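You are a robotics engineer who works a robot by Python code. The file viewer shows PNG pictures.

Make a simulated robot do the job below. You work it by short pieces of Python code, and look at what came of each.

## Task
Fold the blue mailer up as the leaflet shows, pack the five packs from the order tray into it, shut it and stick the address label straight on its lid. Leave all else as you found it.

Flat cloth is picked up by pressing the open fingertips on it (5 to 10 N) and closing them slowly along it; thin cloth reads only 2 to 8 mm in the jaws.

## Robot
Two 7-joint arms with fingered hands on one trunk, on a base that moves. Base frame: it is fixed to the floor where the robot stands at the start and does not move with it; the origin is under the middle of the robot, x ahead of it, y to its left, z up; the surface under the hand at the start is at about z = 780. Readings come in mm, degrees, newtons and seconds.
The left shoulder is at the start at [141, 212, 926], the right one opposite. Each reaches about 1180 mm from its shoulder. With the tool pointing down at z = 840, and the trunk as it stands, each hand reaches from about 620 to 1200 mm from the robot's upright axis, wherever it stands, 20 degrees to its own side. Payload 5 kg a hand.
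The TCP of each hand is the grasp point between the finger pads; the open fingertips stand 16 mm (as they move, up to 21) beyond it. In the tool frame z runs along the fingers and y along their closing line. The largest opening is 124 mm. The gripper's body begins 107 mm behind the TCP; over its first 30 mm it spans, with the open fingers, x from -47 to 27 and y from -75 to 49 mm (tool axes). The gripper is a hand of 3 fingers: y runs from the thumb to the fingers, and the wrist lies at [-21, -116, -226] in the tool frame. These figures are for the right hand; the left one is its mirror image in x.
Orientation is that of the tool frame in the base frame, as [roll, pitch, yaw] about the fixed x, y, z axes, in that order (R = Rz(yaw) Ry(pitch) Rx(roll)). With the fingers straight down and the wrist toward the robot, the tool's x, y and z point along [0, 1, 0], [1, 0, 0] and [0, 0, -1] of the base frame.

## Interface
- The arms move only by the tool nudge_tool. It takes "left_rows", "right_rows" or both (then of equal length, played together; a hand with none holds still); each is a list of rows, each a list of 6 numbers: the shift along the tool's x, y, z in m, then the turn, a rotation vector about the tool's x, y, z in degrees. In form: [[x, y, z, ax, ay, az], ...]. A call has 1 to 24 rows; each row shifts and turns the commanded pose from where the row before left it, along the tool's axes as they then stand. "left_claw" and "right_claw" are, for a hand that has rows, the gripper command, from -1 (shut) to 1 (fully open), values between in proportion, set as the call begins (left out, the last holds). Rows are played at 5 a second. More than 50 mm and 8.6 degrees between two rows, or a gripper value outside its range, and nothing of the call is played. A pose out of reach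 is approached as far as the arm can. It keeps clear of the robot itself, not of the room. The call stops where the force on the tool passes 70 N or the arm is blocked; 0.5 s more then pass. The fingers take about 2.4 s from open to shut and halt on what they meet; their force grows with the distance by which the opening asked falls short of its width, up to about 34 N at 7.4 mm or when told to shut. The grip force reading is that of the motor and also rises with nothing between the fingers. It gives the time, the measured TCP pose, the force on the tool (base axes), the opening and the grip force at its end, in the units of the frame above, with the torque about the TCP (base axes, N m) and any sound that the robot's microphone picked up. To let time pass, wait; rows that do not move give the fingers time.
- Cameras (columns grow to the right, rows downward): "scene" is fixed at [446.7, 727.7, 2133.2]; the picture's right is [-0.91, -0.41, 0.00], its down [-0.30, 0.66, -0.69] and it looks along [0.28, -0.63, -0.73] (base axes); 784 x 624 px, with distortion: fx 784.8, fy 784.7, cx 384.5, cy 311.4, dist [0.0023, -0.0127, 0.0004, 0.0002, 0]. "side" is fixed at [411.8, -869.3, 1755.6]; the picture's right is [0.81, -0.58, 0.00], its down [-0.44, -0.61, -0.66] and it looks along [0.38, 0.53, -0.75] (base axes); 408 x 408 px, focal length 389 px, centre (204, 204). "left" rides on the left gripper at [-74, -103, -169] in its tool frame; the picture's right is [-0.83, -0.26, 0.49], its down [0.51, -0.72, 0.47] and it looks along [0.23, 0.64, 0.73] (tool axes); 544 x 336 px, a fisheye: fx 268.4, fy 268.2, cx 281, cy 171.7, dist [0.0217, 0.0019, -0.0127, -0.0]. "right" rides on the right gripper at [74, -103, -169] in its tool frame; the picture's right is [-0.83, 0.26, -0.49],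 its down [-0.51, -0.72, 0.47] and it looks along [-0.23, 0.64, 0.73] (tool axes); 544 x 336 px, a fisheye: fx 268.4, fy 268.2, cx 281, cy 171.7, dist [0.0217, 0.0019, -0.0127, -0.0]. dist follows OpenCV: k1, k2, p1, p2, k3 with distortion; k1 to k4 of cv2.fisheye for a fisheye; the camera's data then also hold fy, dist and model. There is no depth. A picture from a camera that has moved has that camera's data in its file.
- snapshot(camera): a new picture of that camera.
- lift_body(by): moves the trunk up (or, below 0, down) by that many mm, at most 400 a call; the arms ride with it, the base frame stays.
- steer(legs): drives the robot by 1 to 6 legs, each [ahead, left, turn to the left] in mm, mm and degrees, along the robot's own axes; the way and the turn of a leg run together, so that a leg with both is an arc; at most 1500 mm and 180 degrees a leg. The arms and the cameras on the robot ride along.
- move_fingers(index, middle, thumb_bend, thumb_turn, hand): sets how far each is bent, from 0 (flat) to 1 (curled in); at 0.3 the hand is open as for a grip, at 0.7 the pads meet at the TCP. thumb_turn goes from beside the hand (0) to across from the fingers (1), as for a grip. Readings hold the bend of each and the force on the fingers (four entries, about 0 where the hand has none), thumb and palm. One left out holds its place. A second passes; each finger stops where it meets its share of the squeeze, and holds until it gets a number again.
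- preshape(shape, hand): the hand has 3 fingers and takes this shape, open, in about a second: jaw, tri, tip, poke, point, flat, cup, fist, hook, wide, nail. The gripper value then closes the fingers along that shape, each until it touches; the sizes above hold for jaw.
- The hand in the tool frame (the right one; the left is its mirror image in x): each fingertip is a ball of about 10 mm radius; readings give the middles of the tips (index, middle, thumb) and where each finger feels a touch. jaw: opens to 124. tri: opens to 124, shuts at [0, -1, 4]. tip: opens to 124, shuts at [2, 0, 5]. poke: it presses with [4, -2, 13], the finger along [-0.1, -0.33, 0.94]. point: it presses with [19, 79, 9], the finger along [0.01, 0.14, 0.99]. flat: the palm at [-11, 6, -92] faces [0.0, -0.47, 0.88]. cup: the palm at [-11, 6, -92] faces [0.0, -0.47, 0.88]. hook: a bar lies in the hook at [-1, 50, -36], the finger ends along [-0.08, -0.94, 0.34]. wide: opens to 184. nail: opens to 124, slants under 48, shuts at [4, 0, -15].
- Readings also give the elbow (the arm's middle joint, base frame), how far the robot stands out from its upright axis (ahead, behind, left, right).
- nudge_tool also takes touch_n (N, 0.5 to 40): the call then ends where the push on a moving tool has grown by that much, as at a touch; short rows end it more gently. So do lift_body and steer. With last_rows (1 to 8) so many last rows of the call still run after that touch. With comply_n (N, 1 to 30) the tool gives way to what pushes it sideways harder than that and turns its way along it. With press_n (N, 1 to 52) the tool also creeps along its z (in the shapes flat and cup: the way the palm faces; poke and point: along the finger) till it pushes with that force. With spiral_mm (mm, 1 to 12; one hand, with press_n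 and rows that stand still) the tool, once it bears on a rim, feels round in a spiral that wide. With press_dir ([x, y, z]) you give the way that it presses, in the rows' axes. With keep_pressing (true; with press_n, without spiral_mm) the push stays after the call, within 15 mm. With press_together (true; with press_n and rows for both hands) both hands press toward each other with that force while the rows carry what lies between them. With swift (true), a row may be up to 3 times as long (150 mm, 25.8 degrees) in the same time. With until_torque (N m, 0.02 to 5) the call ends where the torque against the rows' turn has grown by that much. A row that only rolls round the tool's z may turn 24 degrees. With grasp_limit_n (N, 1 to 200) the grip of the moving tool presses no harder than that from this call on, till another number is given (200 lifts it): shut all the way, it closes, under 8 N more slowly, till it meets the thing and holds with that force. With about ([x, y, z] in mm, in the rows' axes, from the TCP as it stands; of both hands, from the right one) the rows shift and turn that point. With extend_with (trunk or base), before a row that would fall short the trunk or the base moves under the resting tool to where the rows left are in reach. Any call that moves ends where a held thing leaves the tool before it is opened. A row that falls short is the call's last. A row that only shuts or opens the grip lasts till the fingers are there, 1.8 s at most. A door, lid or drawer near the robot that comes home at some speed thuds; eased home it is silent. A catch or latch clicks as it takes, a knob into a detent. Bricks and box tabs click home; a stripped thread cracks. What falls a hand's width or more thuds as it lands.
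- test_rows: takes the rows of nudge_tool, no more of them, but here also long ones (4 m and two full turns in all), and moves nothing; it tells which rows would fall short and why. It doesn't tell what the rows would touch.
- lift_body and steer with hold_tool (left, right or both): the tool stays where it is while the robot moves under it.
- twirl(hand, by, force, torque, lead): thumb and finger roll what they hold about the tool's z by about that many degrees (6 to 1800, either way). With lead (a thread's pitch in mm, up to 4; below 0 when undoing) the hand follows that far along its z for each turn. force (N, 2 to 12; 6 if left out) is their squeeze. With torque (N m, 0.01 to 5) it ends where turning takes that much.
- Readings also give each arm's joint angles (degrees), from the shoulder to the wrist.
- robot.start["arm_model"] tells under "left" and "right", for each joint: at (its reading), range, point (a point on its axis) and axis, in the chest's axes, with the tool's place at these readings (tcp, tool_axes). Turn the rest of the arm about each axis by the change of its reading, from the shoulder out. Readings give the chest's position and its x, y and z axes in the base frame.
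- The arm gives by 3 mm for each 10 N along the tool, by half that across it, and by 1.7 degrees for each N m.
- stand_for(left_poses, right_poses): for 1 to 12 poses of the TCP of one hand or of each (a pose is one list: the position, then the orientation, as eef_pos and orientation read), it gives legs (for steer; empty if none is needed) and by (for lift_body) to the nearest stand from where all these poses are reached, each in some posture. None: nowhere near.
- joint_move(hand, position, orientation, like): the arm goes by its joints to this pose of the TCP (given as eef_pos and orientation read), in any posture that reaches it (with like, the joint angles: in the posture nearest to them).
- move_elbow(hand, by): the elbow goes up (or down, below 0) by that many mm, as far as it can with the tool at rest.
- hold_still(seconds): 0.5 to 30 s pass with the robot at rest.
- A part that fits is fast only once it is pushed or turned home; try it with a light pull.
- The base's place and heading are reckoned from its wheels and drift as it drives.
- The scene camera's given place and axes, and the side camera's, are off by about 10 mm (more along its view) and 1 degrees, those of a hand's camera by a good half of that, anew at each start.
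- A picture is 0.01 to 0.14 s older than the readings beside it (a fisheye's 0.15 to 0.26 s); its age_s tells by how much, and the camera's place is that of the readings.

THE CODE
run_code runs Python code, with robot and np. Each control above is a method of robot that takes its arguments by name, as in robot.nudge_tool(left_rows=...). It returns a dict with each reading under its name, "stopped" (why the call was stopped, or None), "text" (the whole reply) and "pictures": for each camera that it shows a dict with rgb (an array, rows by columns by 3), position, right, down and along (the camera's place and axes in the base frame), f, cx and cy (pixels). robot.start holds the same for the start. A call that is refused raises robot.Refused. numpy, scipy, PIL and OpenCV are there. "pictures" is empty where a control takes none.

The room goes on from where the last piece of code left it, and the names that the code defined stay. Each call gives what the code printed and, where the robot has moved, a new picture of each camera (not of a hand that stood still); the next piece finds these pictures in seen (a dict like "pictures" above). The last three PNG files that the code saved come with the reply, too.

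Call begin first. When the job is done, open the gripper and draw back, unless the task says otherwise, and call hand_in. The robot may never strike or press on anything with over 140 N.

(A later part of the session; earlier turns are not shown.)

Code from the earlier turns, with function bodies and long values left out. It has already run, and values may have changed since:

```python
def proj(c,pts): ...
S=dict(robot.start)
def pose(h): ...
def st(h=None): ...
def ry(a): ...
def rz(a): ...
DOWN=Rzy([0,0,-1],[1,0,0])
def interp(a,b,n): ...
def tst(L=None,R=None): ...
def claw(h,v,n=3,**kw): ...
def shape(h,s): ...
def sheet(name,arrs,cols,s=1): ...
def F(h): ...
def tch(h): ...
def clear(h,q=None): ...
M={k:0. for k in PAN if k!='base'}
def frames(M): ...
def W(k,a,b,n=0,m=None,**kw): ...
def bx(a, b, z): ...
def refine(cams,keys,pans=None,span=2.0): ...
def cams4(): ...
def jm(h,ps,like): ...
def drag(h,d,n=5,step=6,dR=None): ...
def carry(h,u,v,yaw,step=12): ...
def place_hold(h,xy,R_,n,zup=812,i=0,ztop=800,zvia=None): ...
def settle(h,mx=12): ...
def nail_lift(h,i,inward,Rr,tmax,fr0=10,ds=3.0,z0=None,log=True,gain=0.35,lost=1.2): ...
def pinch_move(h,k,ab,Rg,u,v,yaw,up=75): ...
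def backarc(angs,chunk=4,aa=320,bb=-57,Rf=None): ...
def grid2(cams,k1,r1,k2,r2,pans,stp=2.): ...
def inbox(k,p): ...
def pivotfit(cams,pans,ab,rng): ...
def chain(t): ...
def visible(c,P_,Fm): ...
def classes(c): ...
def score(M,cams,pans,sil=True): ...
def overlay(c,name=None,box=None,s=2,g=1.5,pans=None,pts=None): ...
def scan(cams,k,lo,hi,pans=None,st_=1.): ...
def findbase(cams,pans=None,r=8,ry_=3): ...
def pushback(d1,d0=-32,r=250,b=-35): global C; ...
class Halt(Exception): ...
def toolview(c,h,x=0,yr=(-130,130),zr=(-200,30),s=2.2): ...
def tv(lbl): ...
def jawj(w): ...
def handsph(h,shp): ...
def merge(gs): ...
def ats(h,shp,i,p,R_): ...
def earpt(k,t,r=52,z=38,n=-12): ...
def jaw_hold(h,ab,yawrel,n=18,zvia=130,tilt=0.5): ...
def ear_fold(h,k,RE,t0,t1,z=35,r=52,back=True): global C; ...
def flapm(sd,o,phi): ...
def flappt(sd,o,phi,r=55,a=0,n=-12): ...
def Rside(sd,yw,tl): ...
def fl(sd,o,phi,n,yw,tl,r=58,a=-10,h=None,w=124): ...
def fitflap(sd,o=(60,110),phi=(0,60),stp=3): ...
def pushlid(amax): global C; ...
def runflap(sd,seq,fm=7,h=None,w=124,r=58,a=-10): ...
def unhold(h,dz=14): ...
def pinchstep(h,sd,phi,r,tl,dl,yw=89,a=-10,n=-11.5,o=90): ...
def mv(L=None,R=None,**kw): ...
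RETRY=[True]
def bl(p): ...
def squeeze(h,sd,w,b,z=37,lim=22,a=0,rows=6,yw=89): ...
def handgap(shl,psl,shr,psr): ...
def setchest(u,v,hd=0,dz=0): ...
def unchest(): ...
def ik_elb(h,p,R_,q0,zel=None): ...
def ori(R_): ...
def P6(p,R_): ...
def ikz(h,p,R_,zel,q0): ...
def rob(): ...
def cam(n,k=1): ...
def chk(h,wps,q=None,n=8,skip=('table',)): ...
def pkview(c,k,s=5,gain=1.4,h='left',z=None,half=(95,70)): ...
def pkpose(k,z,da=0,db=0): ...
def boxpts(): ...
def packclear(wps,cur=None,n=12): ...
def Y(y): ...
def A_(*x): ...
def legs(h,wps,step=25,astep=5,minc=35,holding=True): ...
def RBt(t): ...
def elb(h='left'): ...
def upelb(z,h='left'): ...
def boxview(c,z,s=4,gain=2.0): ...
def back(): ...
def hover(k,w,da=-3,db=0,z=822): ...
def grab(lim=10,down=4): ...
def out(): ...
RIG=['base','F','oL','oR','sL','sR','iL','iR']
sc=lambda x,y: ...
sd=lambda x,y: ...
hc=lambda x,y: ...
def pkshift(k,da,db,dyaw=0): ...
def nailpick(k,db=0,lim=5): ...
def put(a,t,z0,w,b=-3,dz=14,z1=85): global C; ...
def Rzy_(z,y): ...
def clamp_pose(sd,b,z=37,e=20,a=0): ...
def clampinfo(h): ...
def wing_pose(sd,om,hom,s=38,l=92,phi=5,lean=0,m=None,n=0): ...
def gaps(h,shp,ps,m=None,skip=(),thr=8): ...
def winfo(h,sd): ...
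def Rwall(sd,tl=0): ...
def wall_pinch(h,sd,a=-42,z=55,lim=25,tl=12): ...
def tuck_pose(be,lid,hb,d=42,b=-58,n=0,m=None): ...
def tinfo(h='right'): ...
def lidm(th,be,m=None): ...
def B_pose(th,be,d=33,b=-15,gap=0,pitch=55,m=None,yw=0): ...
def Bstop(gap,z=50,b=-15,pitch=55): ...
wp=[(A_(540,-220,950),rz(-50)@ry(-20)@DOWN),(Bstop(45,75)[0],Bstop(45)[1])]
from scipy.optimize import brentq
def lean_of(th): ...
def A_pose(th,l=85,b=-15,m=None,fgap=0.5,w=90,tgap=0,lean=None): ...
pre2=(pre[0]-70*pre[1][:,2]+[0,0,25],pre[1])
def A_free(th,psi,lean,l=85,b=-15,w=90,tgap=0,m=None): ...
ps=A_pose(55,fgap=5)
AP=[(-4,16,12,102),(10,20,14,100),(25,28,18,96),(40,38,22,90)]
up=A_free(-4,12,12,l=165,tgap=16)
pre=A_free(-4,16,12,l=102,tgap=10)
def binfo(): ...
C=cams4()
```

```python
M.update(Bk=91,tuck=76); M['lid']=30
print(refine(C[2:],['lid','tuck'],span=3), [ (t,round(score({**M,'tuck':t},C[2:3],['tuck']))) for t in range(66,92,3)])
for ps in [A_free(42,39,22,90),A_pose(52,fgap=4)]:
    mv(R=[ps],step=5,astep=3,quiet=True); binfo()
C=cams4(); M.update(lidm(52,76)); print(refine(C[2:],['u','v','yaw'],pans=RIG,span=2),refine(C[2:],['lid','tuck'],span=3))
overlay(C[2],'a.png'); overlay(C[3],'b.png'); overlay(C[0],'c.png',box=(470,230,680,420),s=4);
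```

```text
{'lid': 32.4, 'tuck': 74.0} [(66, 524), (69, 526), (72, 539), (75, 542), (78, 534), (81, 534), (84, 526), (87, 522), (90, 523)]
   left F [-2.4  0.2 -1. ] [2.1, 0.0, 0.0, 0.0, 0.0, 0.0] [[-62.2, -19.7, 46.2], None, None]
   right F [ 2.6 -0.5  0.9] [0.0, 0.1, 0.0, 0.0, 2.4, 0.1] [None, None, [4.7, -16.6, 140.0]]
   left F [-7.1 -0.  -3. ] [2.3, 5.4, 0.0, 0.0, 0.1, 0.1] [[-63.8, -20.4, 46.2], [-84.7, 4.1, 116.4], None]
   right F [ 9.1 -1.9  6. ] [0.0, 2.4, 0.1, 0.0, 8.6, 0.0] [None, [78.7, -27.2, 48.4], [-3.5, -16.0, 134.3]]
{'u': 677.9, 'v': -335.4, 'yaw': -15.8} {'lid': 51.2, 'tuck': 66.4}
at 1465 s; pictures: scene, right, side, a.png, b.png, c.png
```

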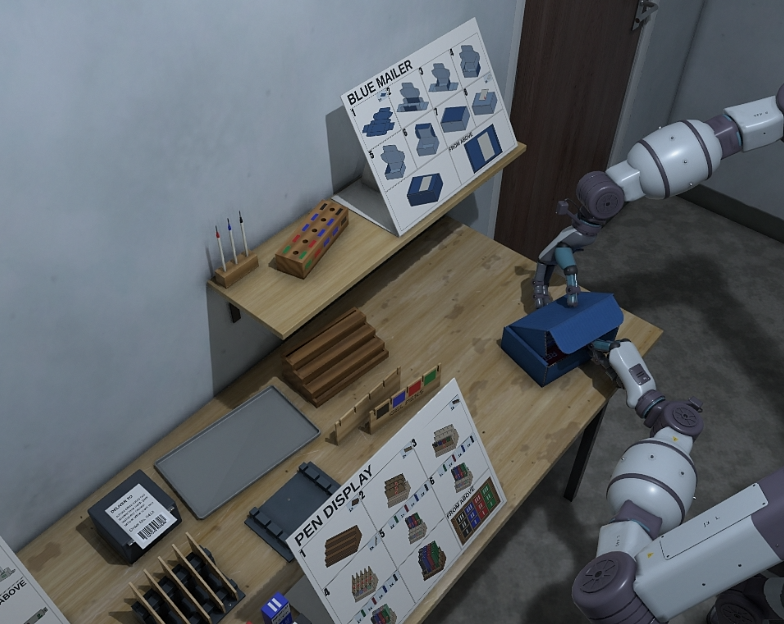

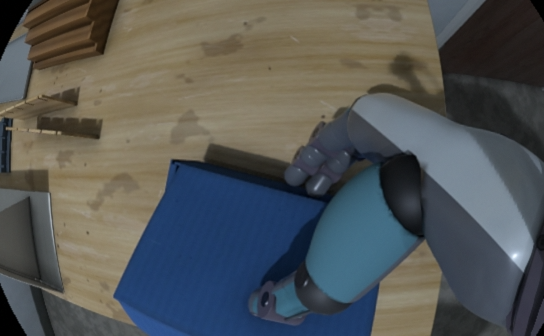

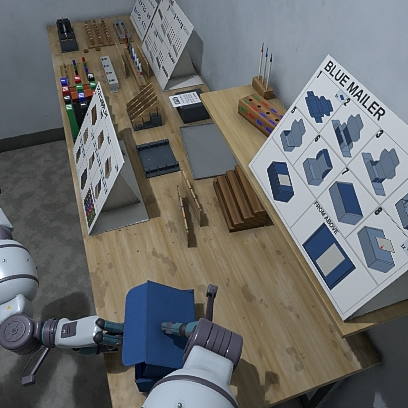

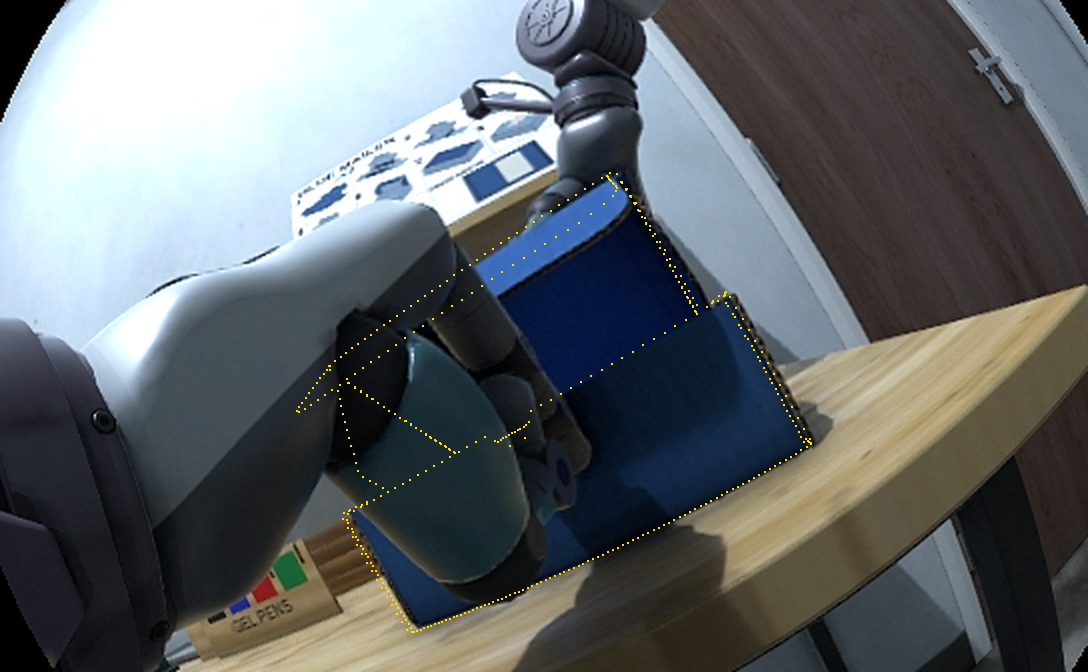

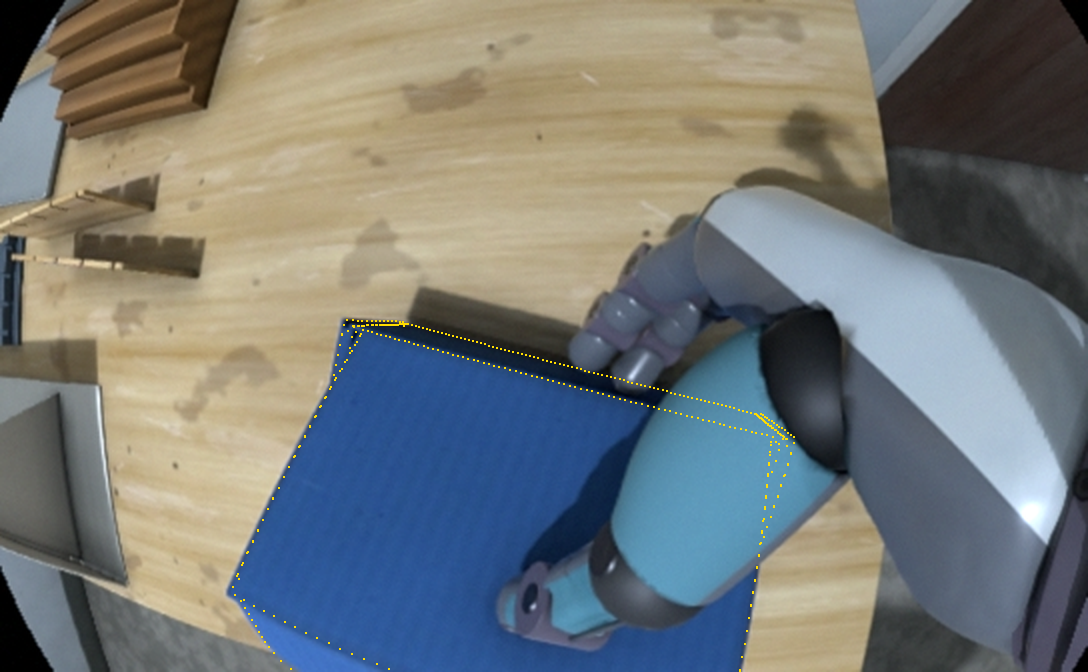

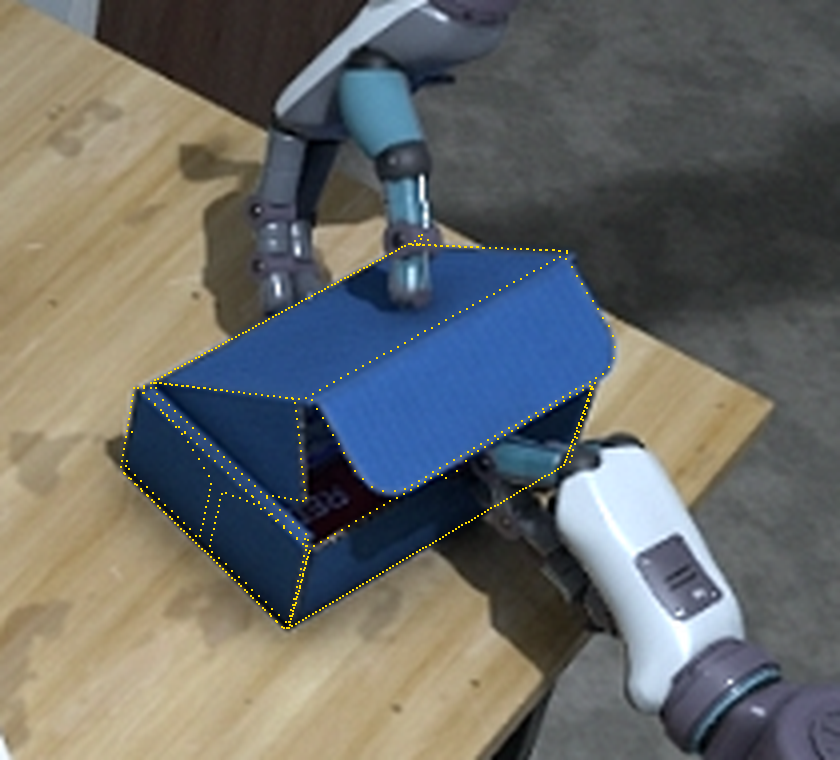

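```python
p,R=pose('left'); Rb=rz(M['yaw'])
RETRY[0]=True
mv(L=[p+Rb@[-12,0,-8],p+Rb@[-35,0,-12],p+Rb@[-85,0,-5]],step=6,quiet=True); binfo()
mv(L=[p+Rb@[-135,0,40]],step=20,quiet=True); RETRY[0]=False
shape('left','jaw'); claw('left',-1,8,grasp_limit_n=200); print(S['left_fingertips'],S['left_finger forces'])
C=cams4(); M.update(lidm(52,72)); print(refine(C[2:],['u','v','yaw'],pans=RIG,span=3),refine(C,['lid','tuck'],span=3),refine(C,['F','Bk','lid','tuck'],span=2)); binfo()
overlay(C[2],'a.png'); overlay(C[3],'b.png'); overlay(C[0],'c.png',box=(470,230,680,420),s=4);
```

```text
>> ['stopped in row 5 (right hand): the held thing left the tool; the commanded pose is now the measured one']
   left F [ 0.6 -0.2  0. ] [0.1, 0.0, 0.1, 0.0, 0.1, 0.1] []
   right F [1.4 0.1 2.5] [0.1, 0.0, 0.0, 0.0, 1.6, 0.0] [None, None, [-11.7, -21.0, 128.3]]
[[-9.1, 4.7, 5.6], [14.4, 2.4, 2.8], [-0.1, -5.3, 2.3]] [0.1, 0.0, 0.0, 0.0, 0.0, 0.0]
{'u': 666.7, 'v': -334.5, 'yaw': -18.4} {'lid': 51.6, 'tuck': 63.9} {'F': 87.6, 'Bk': 91.9, 'lid': 50.5, 'tuck': 64.2}
   left F [ 0.8 -0.2  0. ] [0.1, 0.0, 0.0, 0.0, 0.0, 0.0] []
   right F [0.2 0.2 0.7] [0.0, 0.0, 0.0, 0.1, 0.8, 0.0] [None, None, [1.0, -17.3, 127.7]]
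at 1478 s; pictures: scene, right, left, side, a.png, b.png, c.png
```

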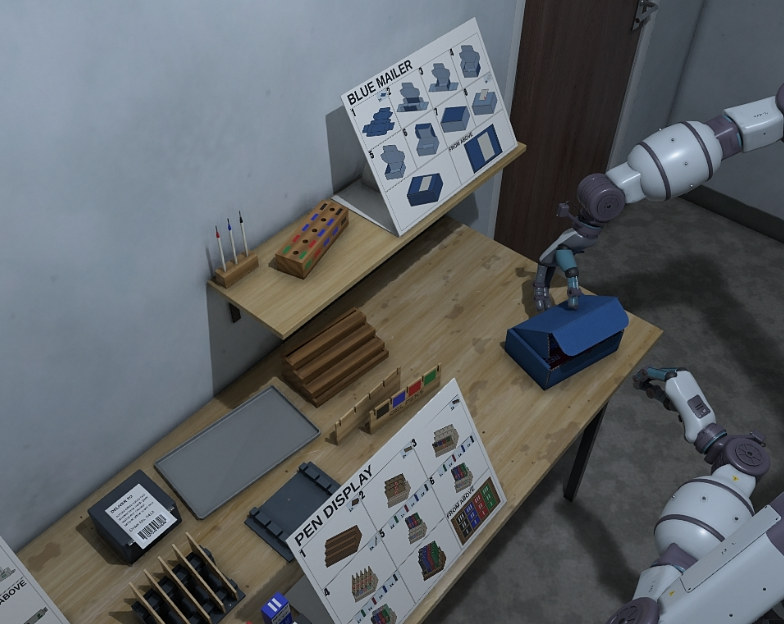

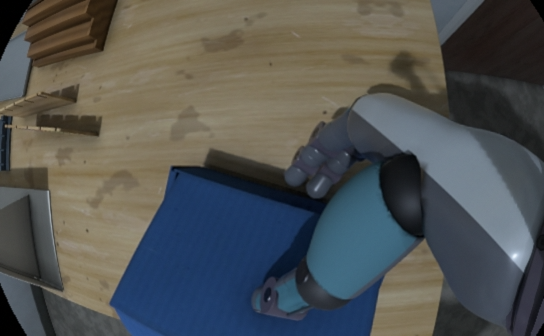

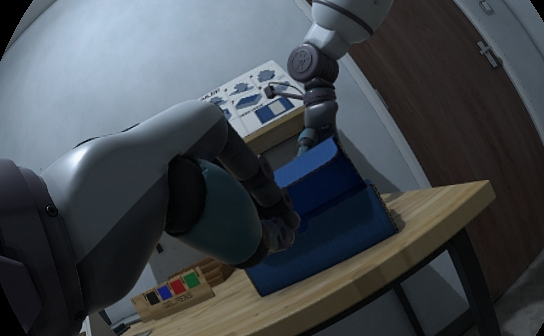

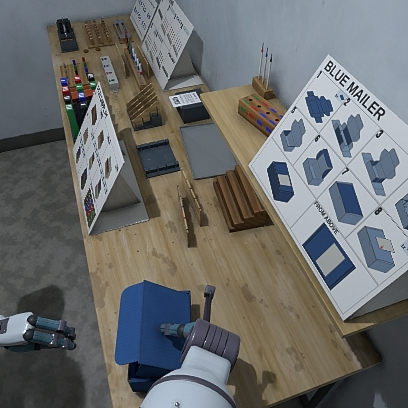

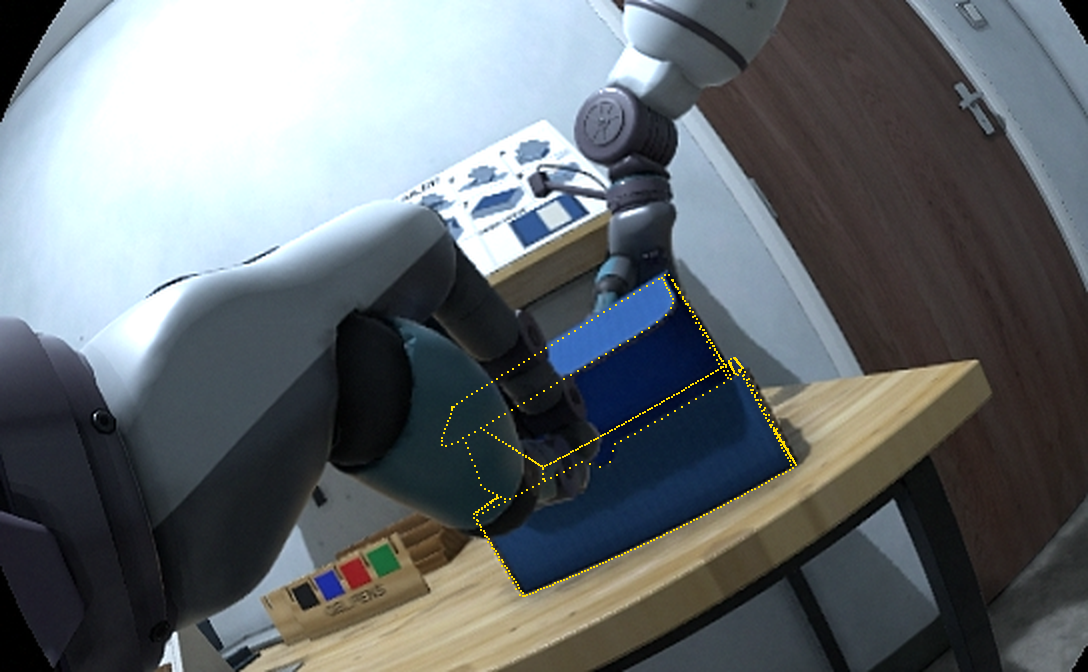

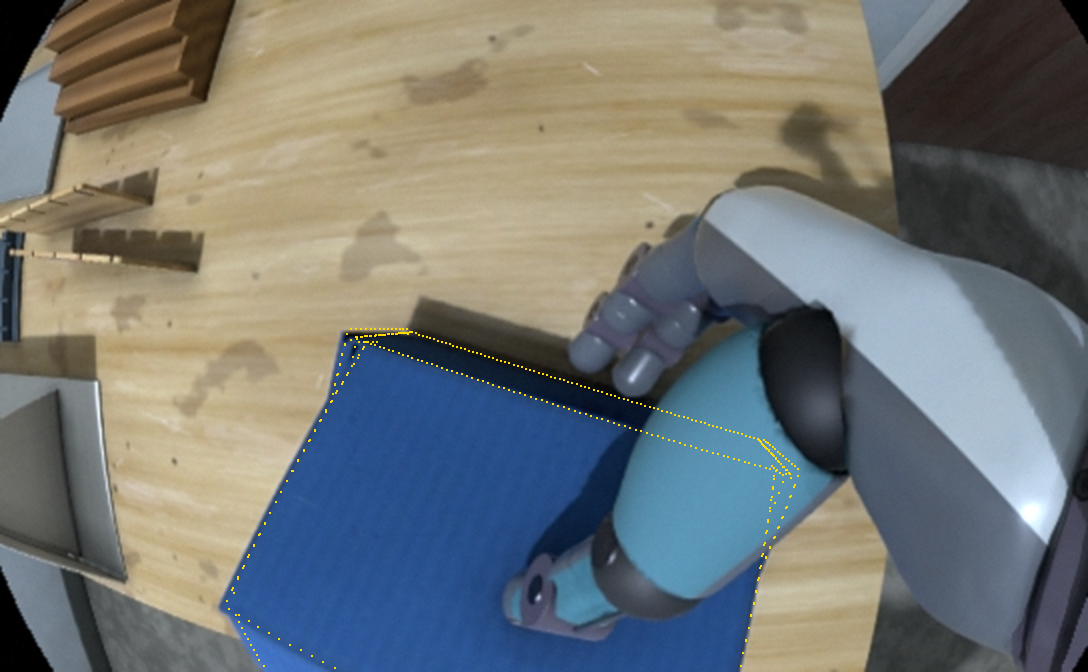

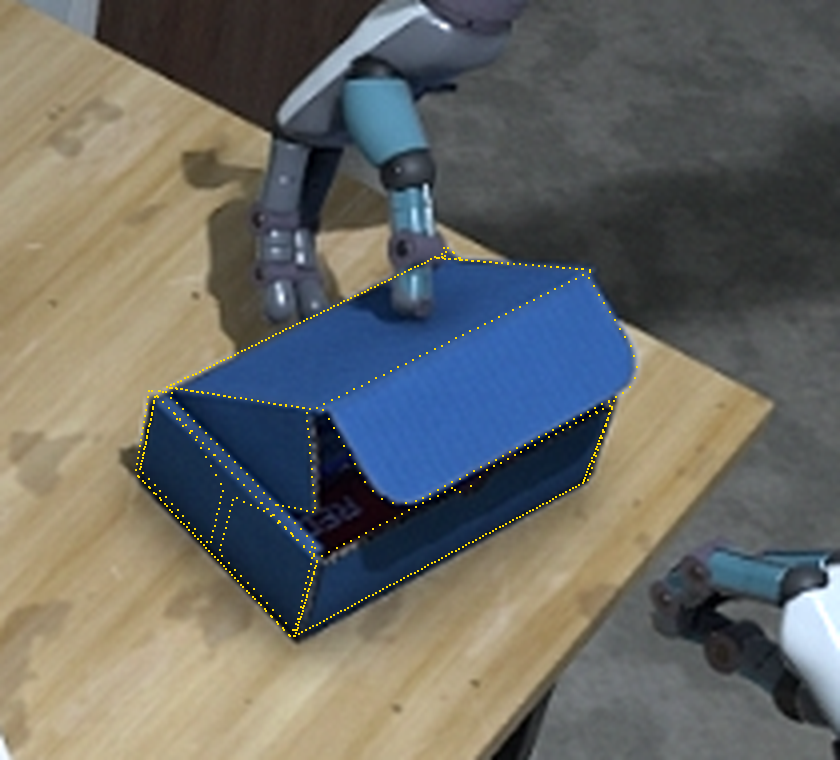

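```python
M.update(Bk=91); M.update(lidm(52.5,64))
TB=np.array([[-9.1,4.7,5.6],[14.4,2.4,2.8],[-0.1,-5.3,2.3]])
def B_pose(th,be,d=31,b=-22,gap=0,pitch=None,m=None):
    m=lidm(th,be,m); Rt,tt=frames(m)['tuck']; pitch=min(66,th+be-90+6) if pitch is None else pitch
    R_=rz(m['yaw'])@ry(-pitch)@DOWN; nin=Rt[:,2]
    lead=(TB@R_.T@nin).max(); c=W('tuck',274+d,b,-12.5-gap,m=m); o=R_@A_(2,0,4)
    return (c-o-nin*(lead-o@nin),R_)
mv(R=[A_pose(52.5,fgap=1.5)],step=3,astep=2,quiet=True); binfo()
seq=[(52.5,64,25),(52.5,64,0),(52.5,85,0),(52.5,110,0),(60,110,0),(67,108,0)]
q=chk('left',[B_pose(a,b,gap=g) for a,b,g in seq],skip=())
for a,b,g in seq:
    ps=B_pose(a,b,gap=g); print(a,b,gaps('left',0,ps,m=lidm(a,b)),handgap(0,ps,90,A_pose(a,fgap=0)),'tip',bl(W('tuck',338,0,m=lidm(a,b))))
print(merge([gaps('left',0,ps) for ps in interp(pose('left'),B_pose(52.5,64,gap=40),12)]))
```

```text
left F [ 0.   0.  -0.2] [0.0, 0.0, 0.1, 0.0, 0.0, 0.0] []
   right F [ 0.6 -0.2  0.7] [0.0, 0.0, 0.1, 0.0, 1.4, 0.0] [None, None, [-6.2, -16.6, 126.4]]
[578.0, -330.0, 957.0] q [78, 45, -77, 142, -5, -77, 73] elb [347.0, 196.0, 1022.0] e3 {}
[589.0, -334.0, 935.0] q [77, 45, -78, 139, -7, -75, 74] elb [343.0, 193.0, 1014.0] e0 {}
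[590.0, -334.0, 922.0] q [66, 46, -81, 135, -44, -66, 87] elb [288.0, 202.0, 968.0] e0 {}
[597.0, -337.0, 910.0] q [62, 45, -83, 127, -66, -64, 100] elb [269.0, 193.0, 945.0] e0 {}
[591.0, -334.0, 892.0] q [60, 45, -83, 126, -69, -64, 102] elb [262.0, 194.0, 940.0] e0 {}
[586.0, -333.0, 876.0] q [59, 45, -84, 125, -71, -64, 103] elb [257.0, 193.0, 936.0] e0 {}
52.5 64 {} (77, 'i3', 't2') tip [-95.7  -0.  124.8]
52.5 64 {('i3', 'tuck'): 3, ('m3', 'tuck'): 4, ('t2', 'tuck'): 2} (58, 'm3', 't2') tip [-95.7  -0.  124.8]
52.5 85 {('i3', 'tuck'): 3, ('m3', 'tuck'): 4, ('t2', 'tuck'): 2} (55, 'm3', 't2') tip [-81.7   0.  106.2]
52.5 110 {('i3', 'tuck'): 2, ('m3', 'tuck'): 3, ('t2', 'tuck'): 5} (47, 'm3', 't2') tip [-57.7  -0.   92.3]
60 110 {('i3', 'tuck'): 2, ('m3', 'tuck'): 3, ('t2', 'tuck'): 7} (47, 'm3', 't2') tip [-59.3  -0.   75.7]
67 108 {('t2', 'F'): 4, ('i3', 'tuck'): 2, ('m3', 'tuck'): 3, ('t2', 'tuck'): 8} (48, 'm3', 't2') tip [-61.1  -0.   60.3]
{}
at 1479 s; pictures: scene, right, side
```

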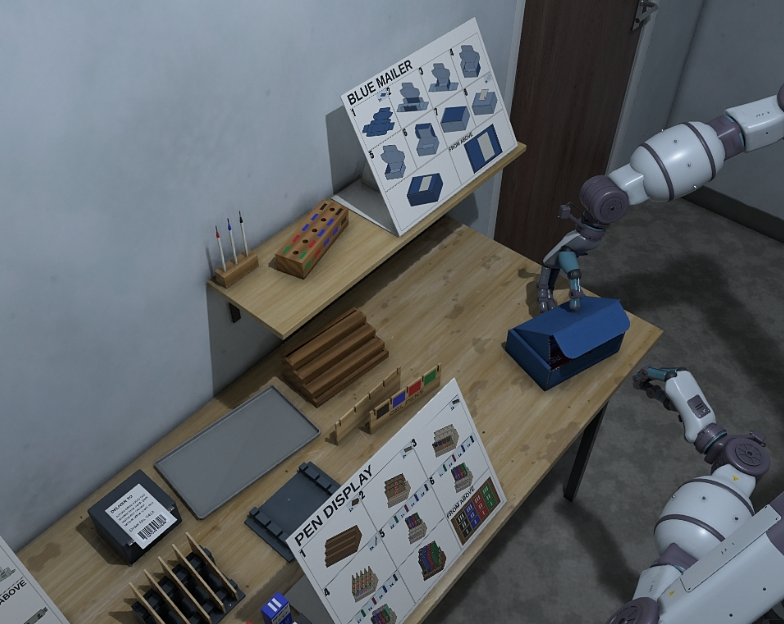

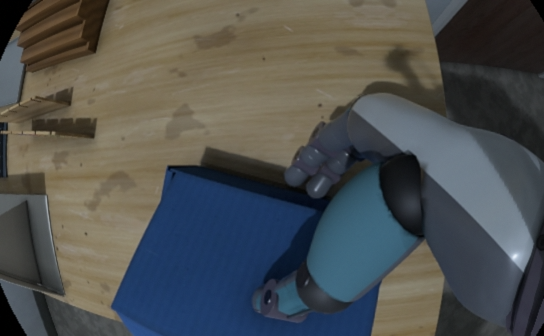

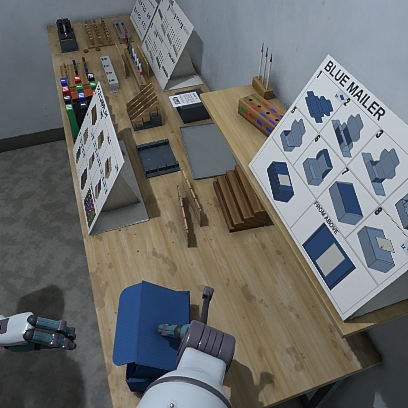

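```python
import inspect
print(M)
st()
C=cams4()
print(refine(C[2:],['u','v','yaw'],pans=RIG))
print(M)
```

```text
{'F': 87.58359915082328, 'Bk': 91, 'lid': 51.5, 'tuck': 64, 'eFL': 87.69987820277244, 'eBL': 89.6302076589048, 'wL': 90.6152765925231, 'oL': 90, 'sL': 90, 'iL': 90, 'eFR': 90, 'eBR': 90, 'wR': 91.31725447465233, 'oR': 90, 'sR': 90, 'iR': 90, 'u': 666.6848332202579, 'v': -334.45081755413844, 'yaw': -18.371868521997822, 'z': 781.5}
left p [ 460.2 -290.4  871.7] y [0.55, -0.17, 0.82] z [0.78, -0.24, -0.57] F [ 0.   0.  -0.2] w 0.0 g 33.3 elb [201. 242. 960.] q [54.0, 54.0, -91.0, 140.0, -67.0, -72.0, 94.0]
right p [ 707.8 -365.   876.3] y [0.68, -0.23, -0.69] z [-0.45, 0.61, -0.65] F [ 0.5 -0.4  0.7] w 88.3 g 0.1 elb [ 462. -811. 1269.] q [123.0, 38.0, -117.0, 95.0, 105.0, -48.0, 85.0]
{'u': 664.5, 'v': -333.4, 'yaw': -18.4}
{'F': 87.58359915082328, 'Bk': 91, 'lid': 51.5, 'tuck': 64, 'eFL': 87.69987820277244, 'eBL': 89.6302076589048, 'wL': 90.6152765925231, 'oL': 90, 'sL': 90, 'iL': 90, 'eFR': 90, 'eBR': 90, 'wR': 91.31725447465233, 'oR': 90, 'sR': 90, 'iR': 90, 'u': 664.5102252291399, 'v': -333.3997337742411, 'yaw': -18.417397710218623, 'z': 781.5}
at 1479 s; pictures: none, as the robot has not moved
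```

```python
def look(C=None,name='a.png',pans=None):
    C=C or cams4()
    a=overlay(C[2],s=1.6,g=1.6,pans=pans); b=overlay(C[3],s=1.6,g=1.6,pans=pans)
    def crop(c,r=70):
        u,v=proj(c,np.array([bx(0,0,60)]))[0]; return (int(u-r*1.3),int(v-r*0.8),int(u+r*1.3),int(v+r*0.8))
    s0=overlay(C[0],box=crop(C[0],85),s=3.9,g=1.4,pans=[]); s1=overlay(C[1],box=crop(C[1],65),s=5.1,g=1.4,pans=[])
    sheet(name,[a,b,s0,s1],2); return C
C=look(C,pans=['lid','tuck','F','wL','wR'])
```

```text
at 1479 s; pictures: a.png
```

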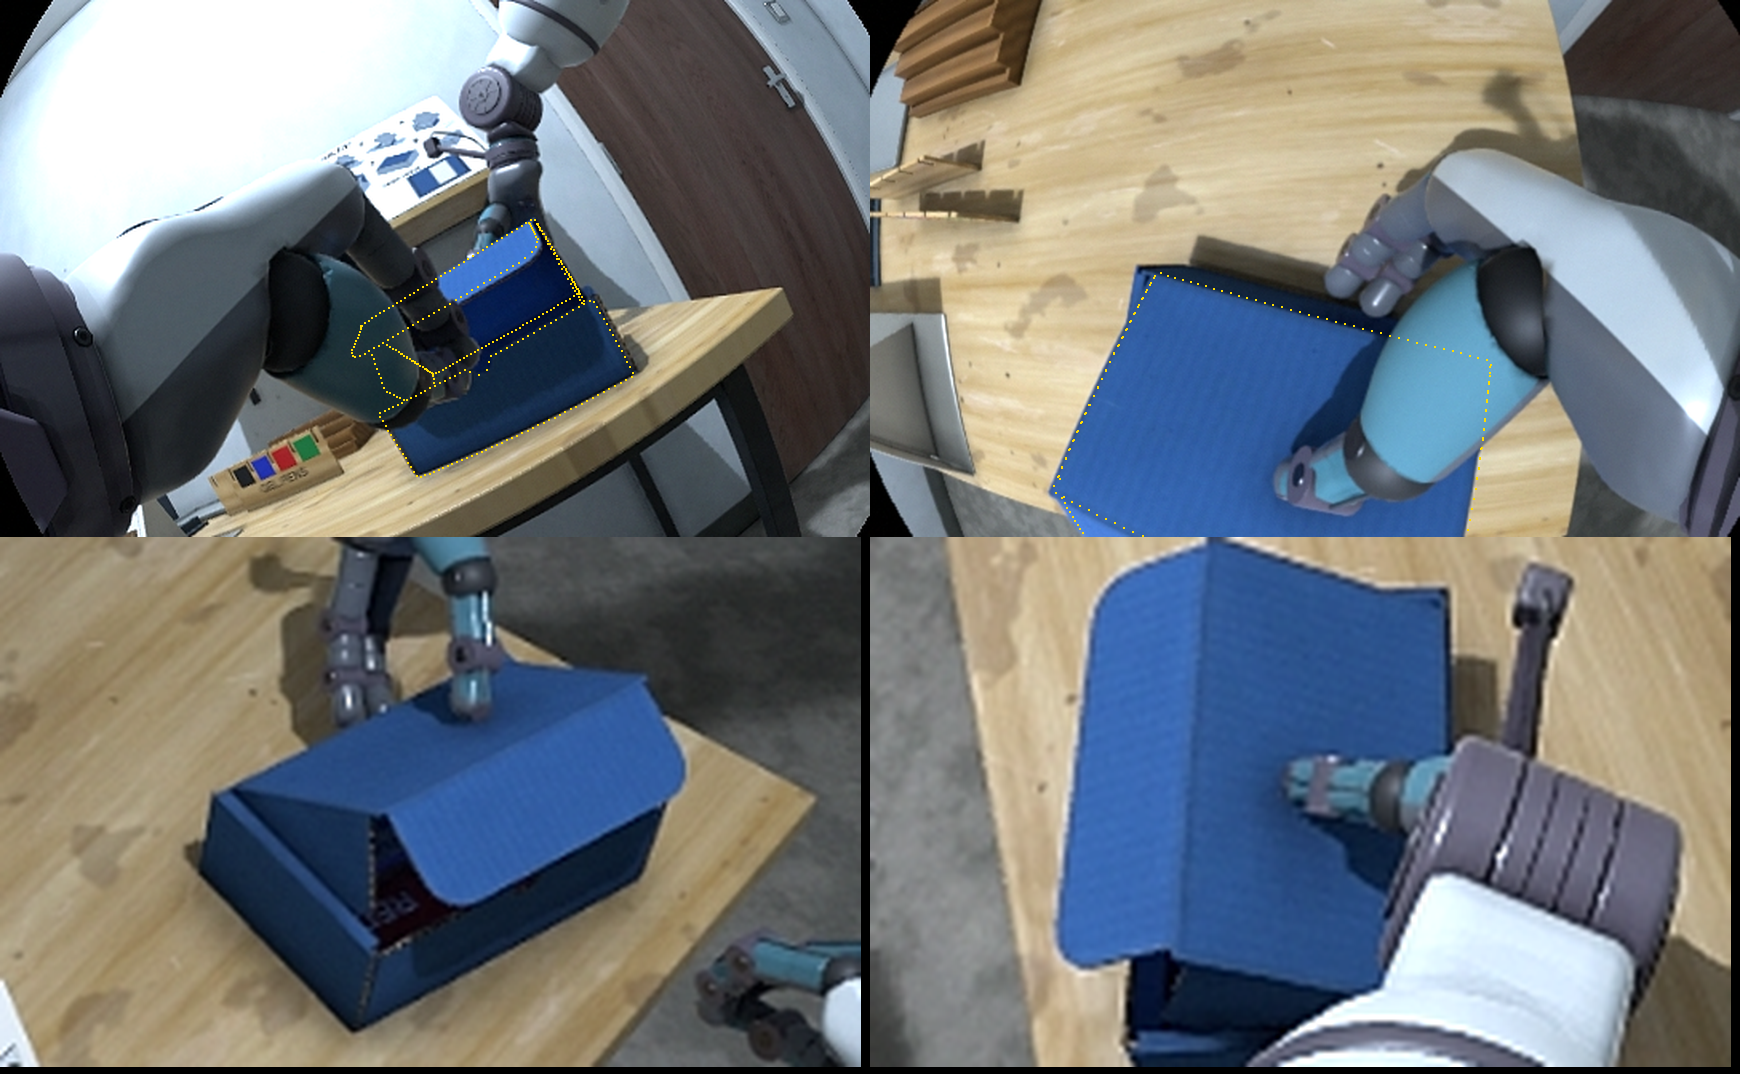

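```python
print(refine(C[2:3],['lid','tuck'],pans=['lid','tuck','wR']))
th=M['lid']+M['Bk']-90; print(th)
M['lid']=51.5
wps=[B_pose(52.5,64,gap=40),B_pose(52.5,64,gap=25),B_pose(52.5,64,gap=4)]
chk('left',wps)
cur=pose('left')
for w in wps:
    for ps in interp(cur,w,5): print(gaps('left',0,ps,m=lidm(52.5,64)),end=' ')
    print(handgap(0,w,90,pose('right'))); cur=w
```

```text
{'lid': 51.5, 'tuck': 68.3}
52.45654296875
[569.0, -327.0, 971.0] q [79, 46, -76, 144, -4, -79, 73] elb [347.0, 199.0, 1026.0] e16 {}
[576.0, -329.0, 957.0] q [78, 46, -77, 142, -5, -77, 73] elb [345.0, 198.0, 1021.0] e0 {}
[585.0, -332.0, 939.0] q [77, 45, -78, 140, -7, -75, 74] elb [342.0, 195.0, 1014.0] e0 {}
{} {} {} {} {} (90, 'i3', 't2')
{} {} {} {} {} (78, 'i3', 't2')
{} {} {} {} {('i3', 'tuck'): 7, ('m3', 'tuck'): 8, ('t2', 'tuck'): 6} (62, 'm3', 't2')
at 1479 s; pictures: none, as the robot has not moved
```

```python
M['tuck']=66
mv(L=[B_pose(52.5,66,gap=35),B_pose(52.5,66,gap=12)],step=20,astep=5)
binfo()
C=look(pans=['lid','tuck','F','wL','wR'])
```

```text
>> ['left hand out of reach, approached as far as the arm can: row 4 (row 4: joint 4 at its end (1 is at the shoulder); short by 18.0 mm and 3.0 degrees)']
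left p [ 502.8 -303.8  905.2] y [0.64, -0.2, 0.74] z [0.71, -0.22, -0.67] F [ 1.3 -0.   0.5] w 0.0 g 34.1 elb [249. 233. 979.] q [62.0, 52.0, -86.0, 144.0, -46.0, -72.0, 85.0]
Traceback (most recent call last):
  File "code185", line 2, in <module>
    mv(L=[B_pose(52.5,66,gap=35),B_pose(52.5,66,gap=12)],step=20,astep=5)
    ~~^^^^^^^^^^^^^^^^^^^^^^^^^^^^^^^^^^^^^^^^^^^^^^^^^^^^^^^^^^^^^^^^^^^
  File "code74", line 7, in mv
    if (r['stopped'] and 'touch_n' not in kw) or 'out of reach' in r['text']: raise Halt(r['stopped'] or 'reach')
                                                                              ^^^^^^^^^^^^^^^^^^^^^^^^^^^^^^^^^^^
Halt: reach
at 1480 s; pictures: scene, left, side
```

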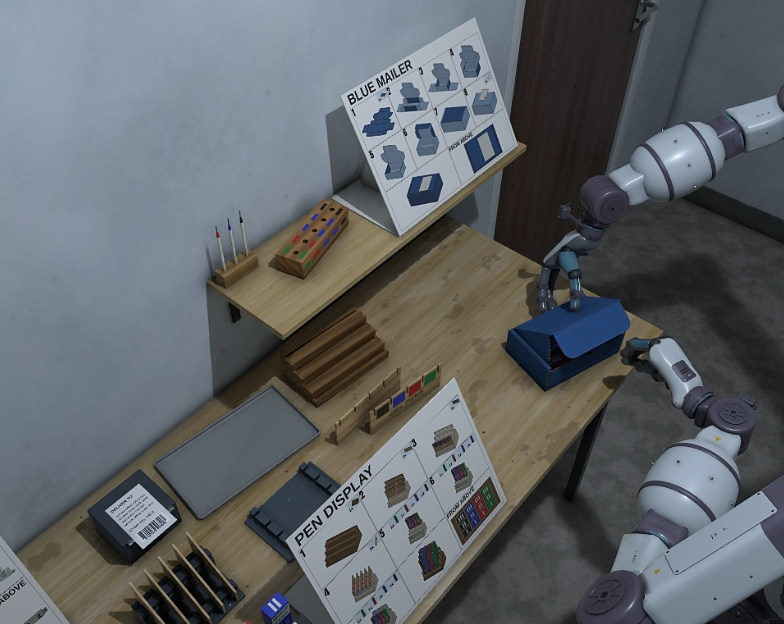

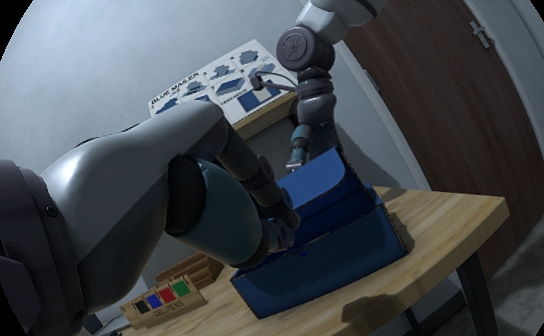

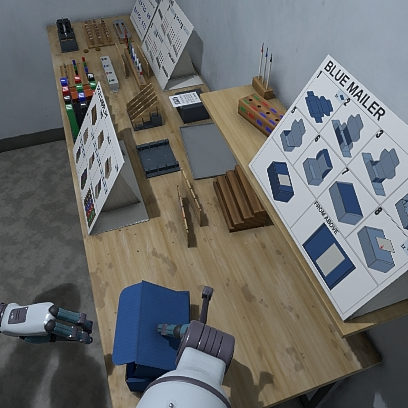

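```python
p,R_=pose('left')
g=B_pose(52.5,66,gap=30)
w1=(p+A_(10,-3,5),g[1])
w2=(A_(545,-320,950),g[1])
chk('left',[w1,w2,g,B_pose(52.5,66,gap=12)])
cur=pose('left')
for w in [w1,w2,g]:
    for ps in interp(cur,w,5): print(gaps('left',0,ps,m=lidm(52.5,66),thr=20),end=' ')
    print(); cur=w
print(tst(L=[w1,w2,g]))
```

```text
[513.0, -307.0, 910.0] q [69, 50, -83, 144, -20, -76, 77] elb [287.0, 226.0, 998.0] e24 {}
[545.0, -320.0, 950.0] q [75, 48, -79, 144, -12, -78, 75] elb [322.0, 210.0, 1011.0] e23 {}
[573.0, -328.0, 960.0] q [77, 46, -77, 143, -8, -77, 74] elb [339.0, 200.0, 1018.0] e11 {}
[581.0, -331.0, 944.0] q [76, 46, -78, 141, -10, -75, 75] elb [337.0, 198.0, 1012.0] e0 {}
{} {} {} {} {} 
{} {} {} {} {} 
{} {} {} {} {} 
left hand would fall short: row 1, 2, 3 (row 1: joint 4 at its end (1 is at the shoulder); short by 11.0 mm and 13.0 degrees; another posture of the arm reaches the last pose; with extend_with the robot looks for a place from which the rows are in reach)
left fingertips at the last pose, as now bent (base frame): [[456.0, -490.0, 958.0], [466.0, -469.0, 958.0], [453.0, -477.0, 955.0]]
None
at 1480 s; pictures: scene, side
```

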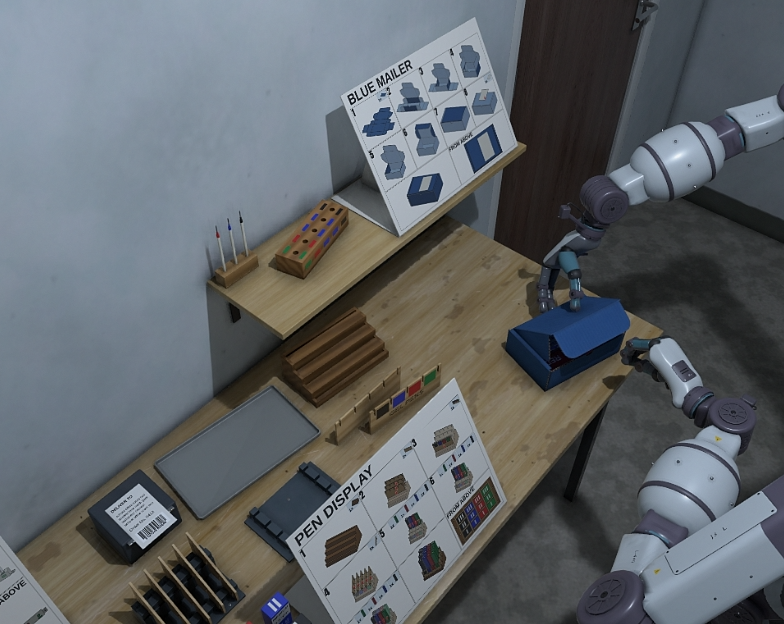

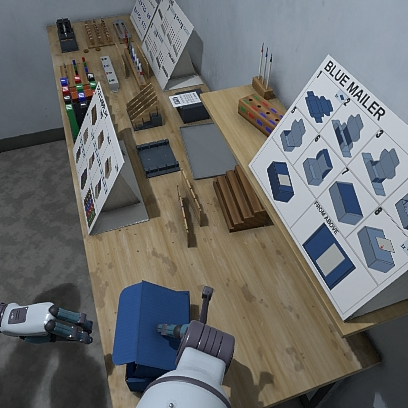

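```python
Rb=rz(M['yaw'])
def Rp(pitch): return Rb@ry(-pitch)@DOWN
g=B_pose(52.5,66,gap=20,pitch=40)
w1=(p+Rb@A_(8,-45,0),Rp(55))
w2=(A_(555,-325,945)+Rb@A_(0,-40,0),Rp(55))
wps=[w1,w2,(g[0]+Rb@A_(0,-15,0),g[1]),B_pose(52.5,66,gap=10,pitch=40)]
chk('left',wps)
cur=pose('left')
for w in wps:
    for ps in interp(cur,w,5): print(gaps('left',0,ps,m=lidm(52.5,66),thr=20),end=' ')
    print(handgap(0,w,90,pose('right'))); cur=w
print(tst(L=wps))
```

```text
[496.0, -349.0, 905.0] q [59, 45, -88, 140, -57, -73, 86] elb [254.0, 193.0, 934.0] e0 {}
[542.0, -363.0, 945.0] q [65, 43, -84, 139, -47, -72, 83] elb [294.0, 178.0, 946.0] e0 {}
[572.0, -344.0, 951.0] q [73, 44, -79, 141, -19, -75, 76] elb [330.0, 189.0, 992.0] e0 {}
[582.0, -331.0, 942.0] q [73, 46, -79, 140, -19, -72, 77] elb [321.0, 202.0, 998.0] e0 {}
{} {} {} {} {} (143, 'm3', 't2')
{} {} {} {} {} (101, 'm3', 't2')
{} {} {} {} {} (75, 'm3', 't2')
{('t2', 'tuck'): 19} {('i3', 'tuck'): 19, ('m3', 'tuck'): 20, ('t2', 'tuck'): 17} {('i3', 'tuck'): 17, ('m3', 'tuck'): 18, ('t2', 'tuck'): 15} {('i3', 'tuck'): 15, ('m3', 'tuck'): 16, ('t2', 'tuck'): 13} {('i3', 'tuck'): 13, ('m3', 'tuck'): 14, ('t2', 'tuck'): 11} (67, 'i3', 't2')
every row is in reach
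left fingertips at the last pose, as now bent (base frame): [[464.0, -496.0, 941.0], [474.0, -475.0, 941.0], [461.0, -483.0, 937.0]]
None
at 1480 s; pictures: scene, side
```

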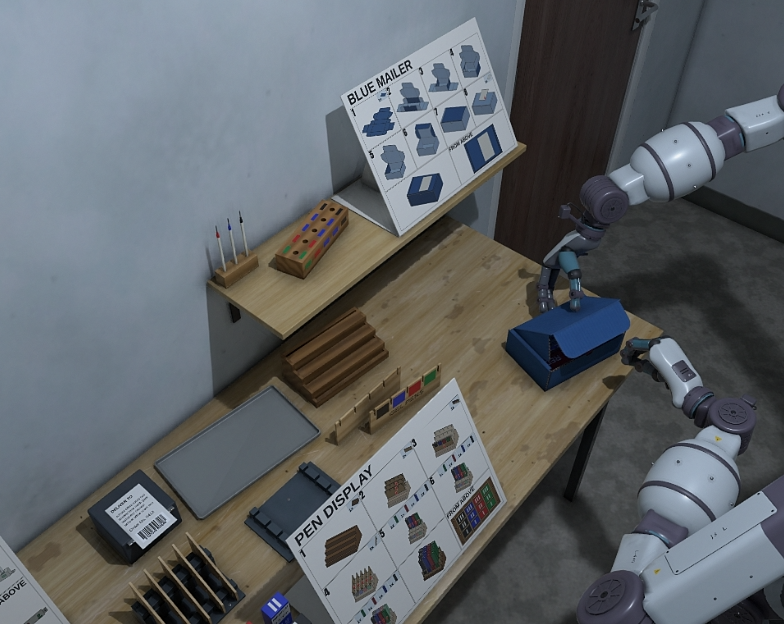

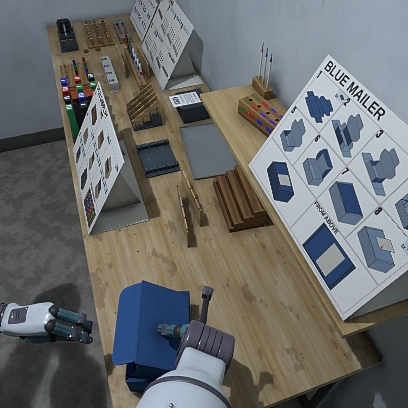

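```python
mv(L=wps,step=20,astep=5)
binfo()
C=look(pans=['lid','tuck','F','wL','wR'])
```

```text
left p [ 582.7 -331.2  942.4] y [0.73, -0.24, 0.64] z [0.61, -0.2, -0.77] F [0.6 0.2 0. ] w 0.0 g 34.1 elb [318. 199. 998.] q [73.0, 46.0, -78.0, 140.0, -19.0, -72.0, 77.0]
   left F [0.5 0.3 0. ] [0.1, 0.0, 0.0, 0.1, 0.0, 0.1] []
   right F [ 1.5 -0.7  1.4] [0.0, 0.0, 0.0, 0.0, 1.7, 0.0] [None, None, [-2.6, -17.6, 127.2]]
at 1483 s; pictures: scene, left, side, a.png
```

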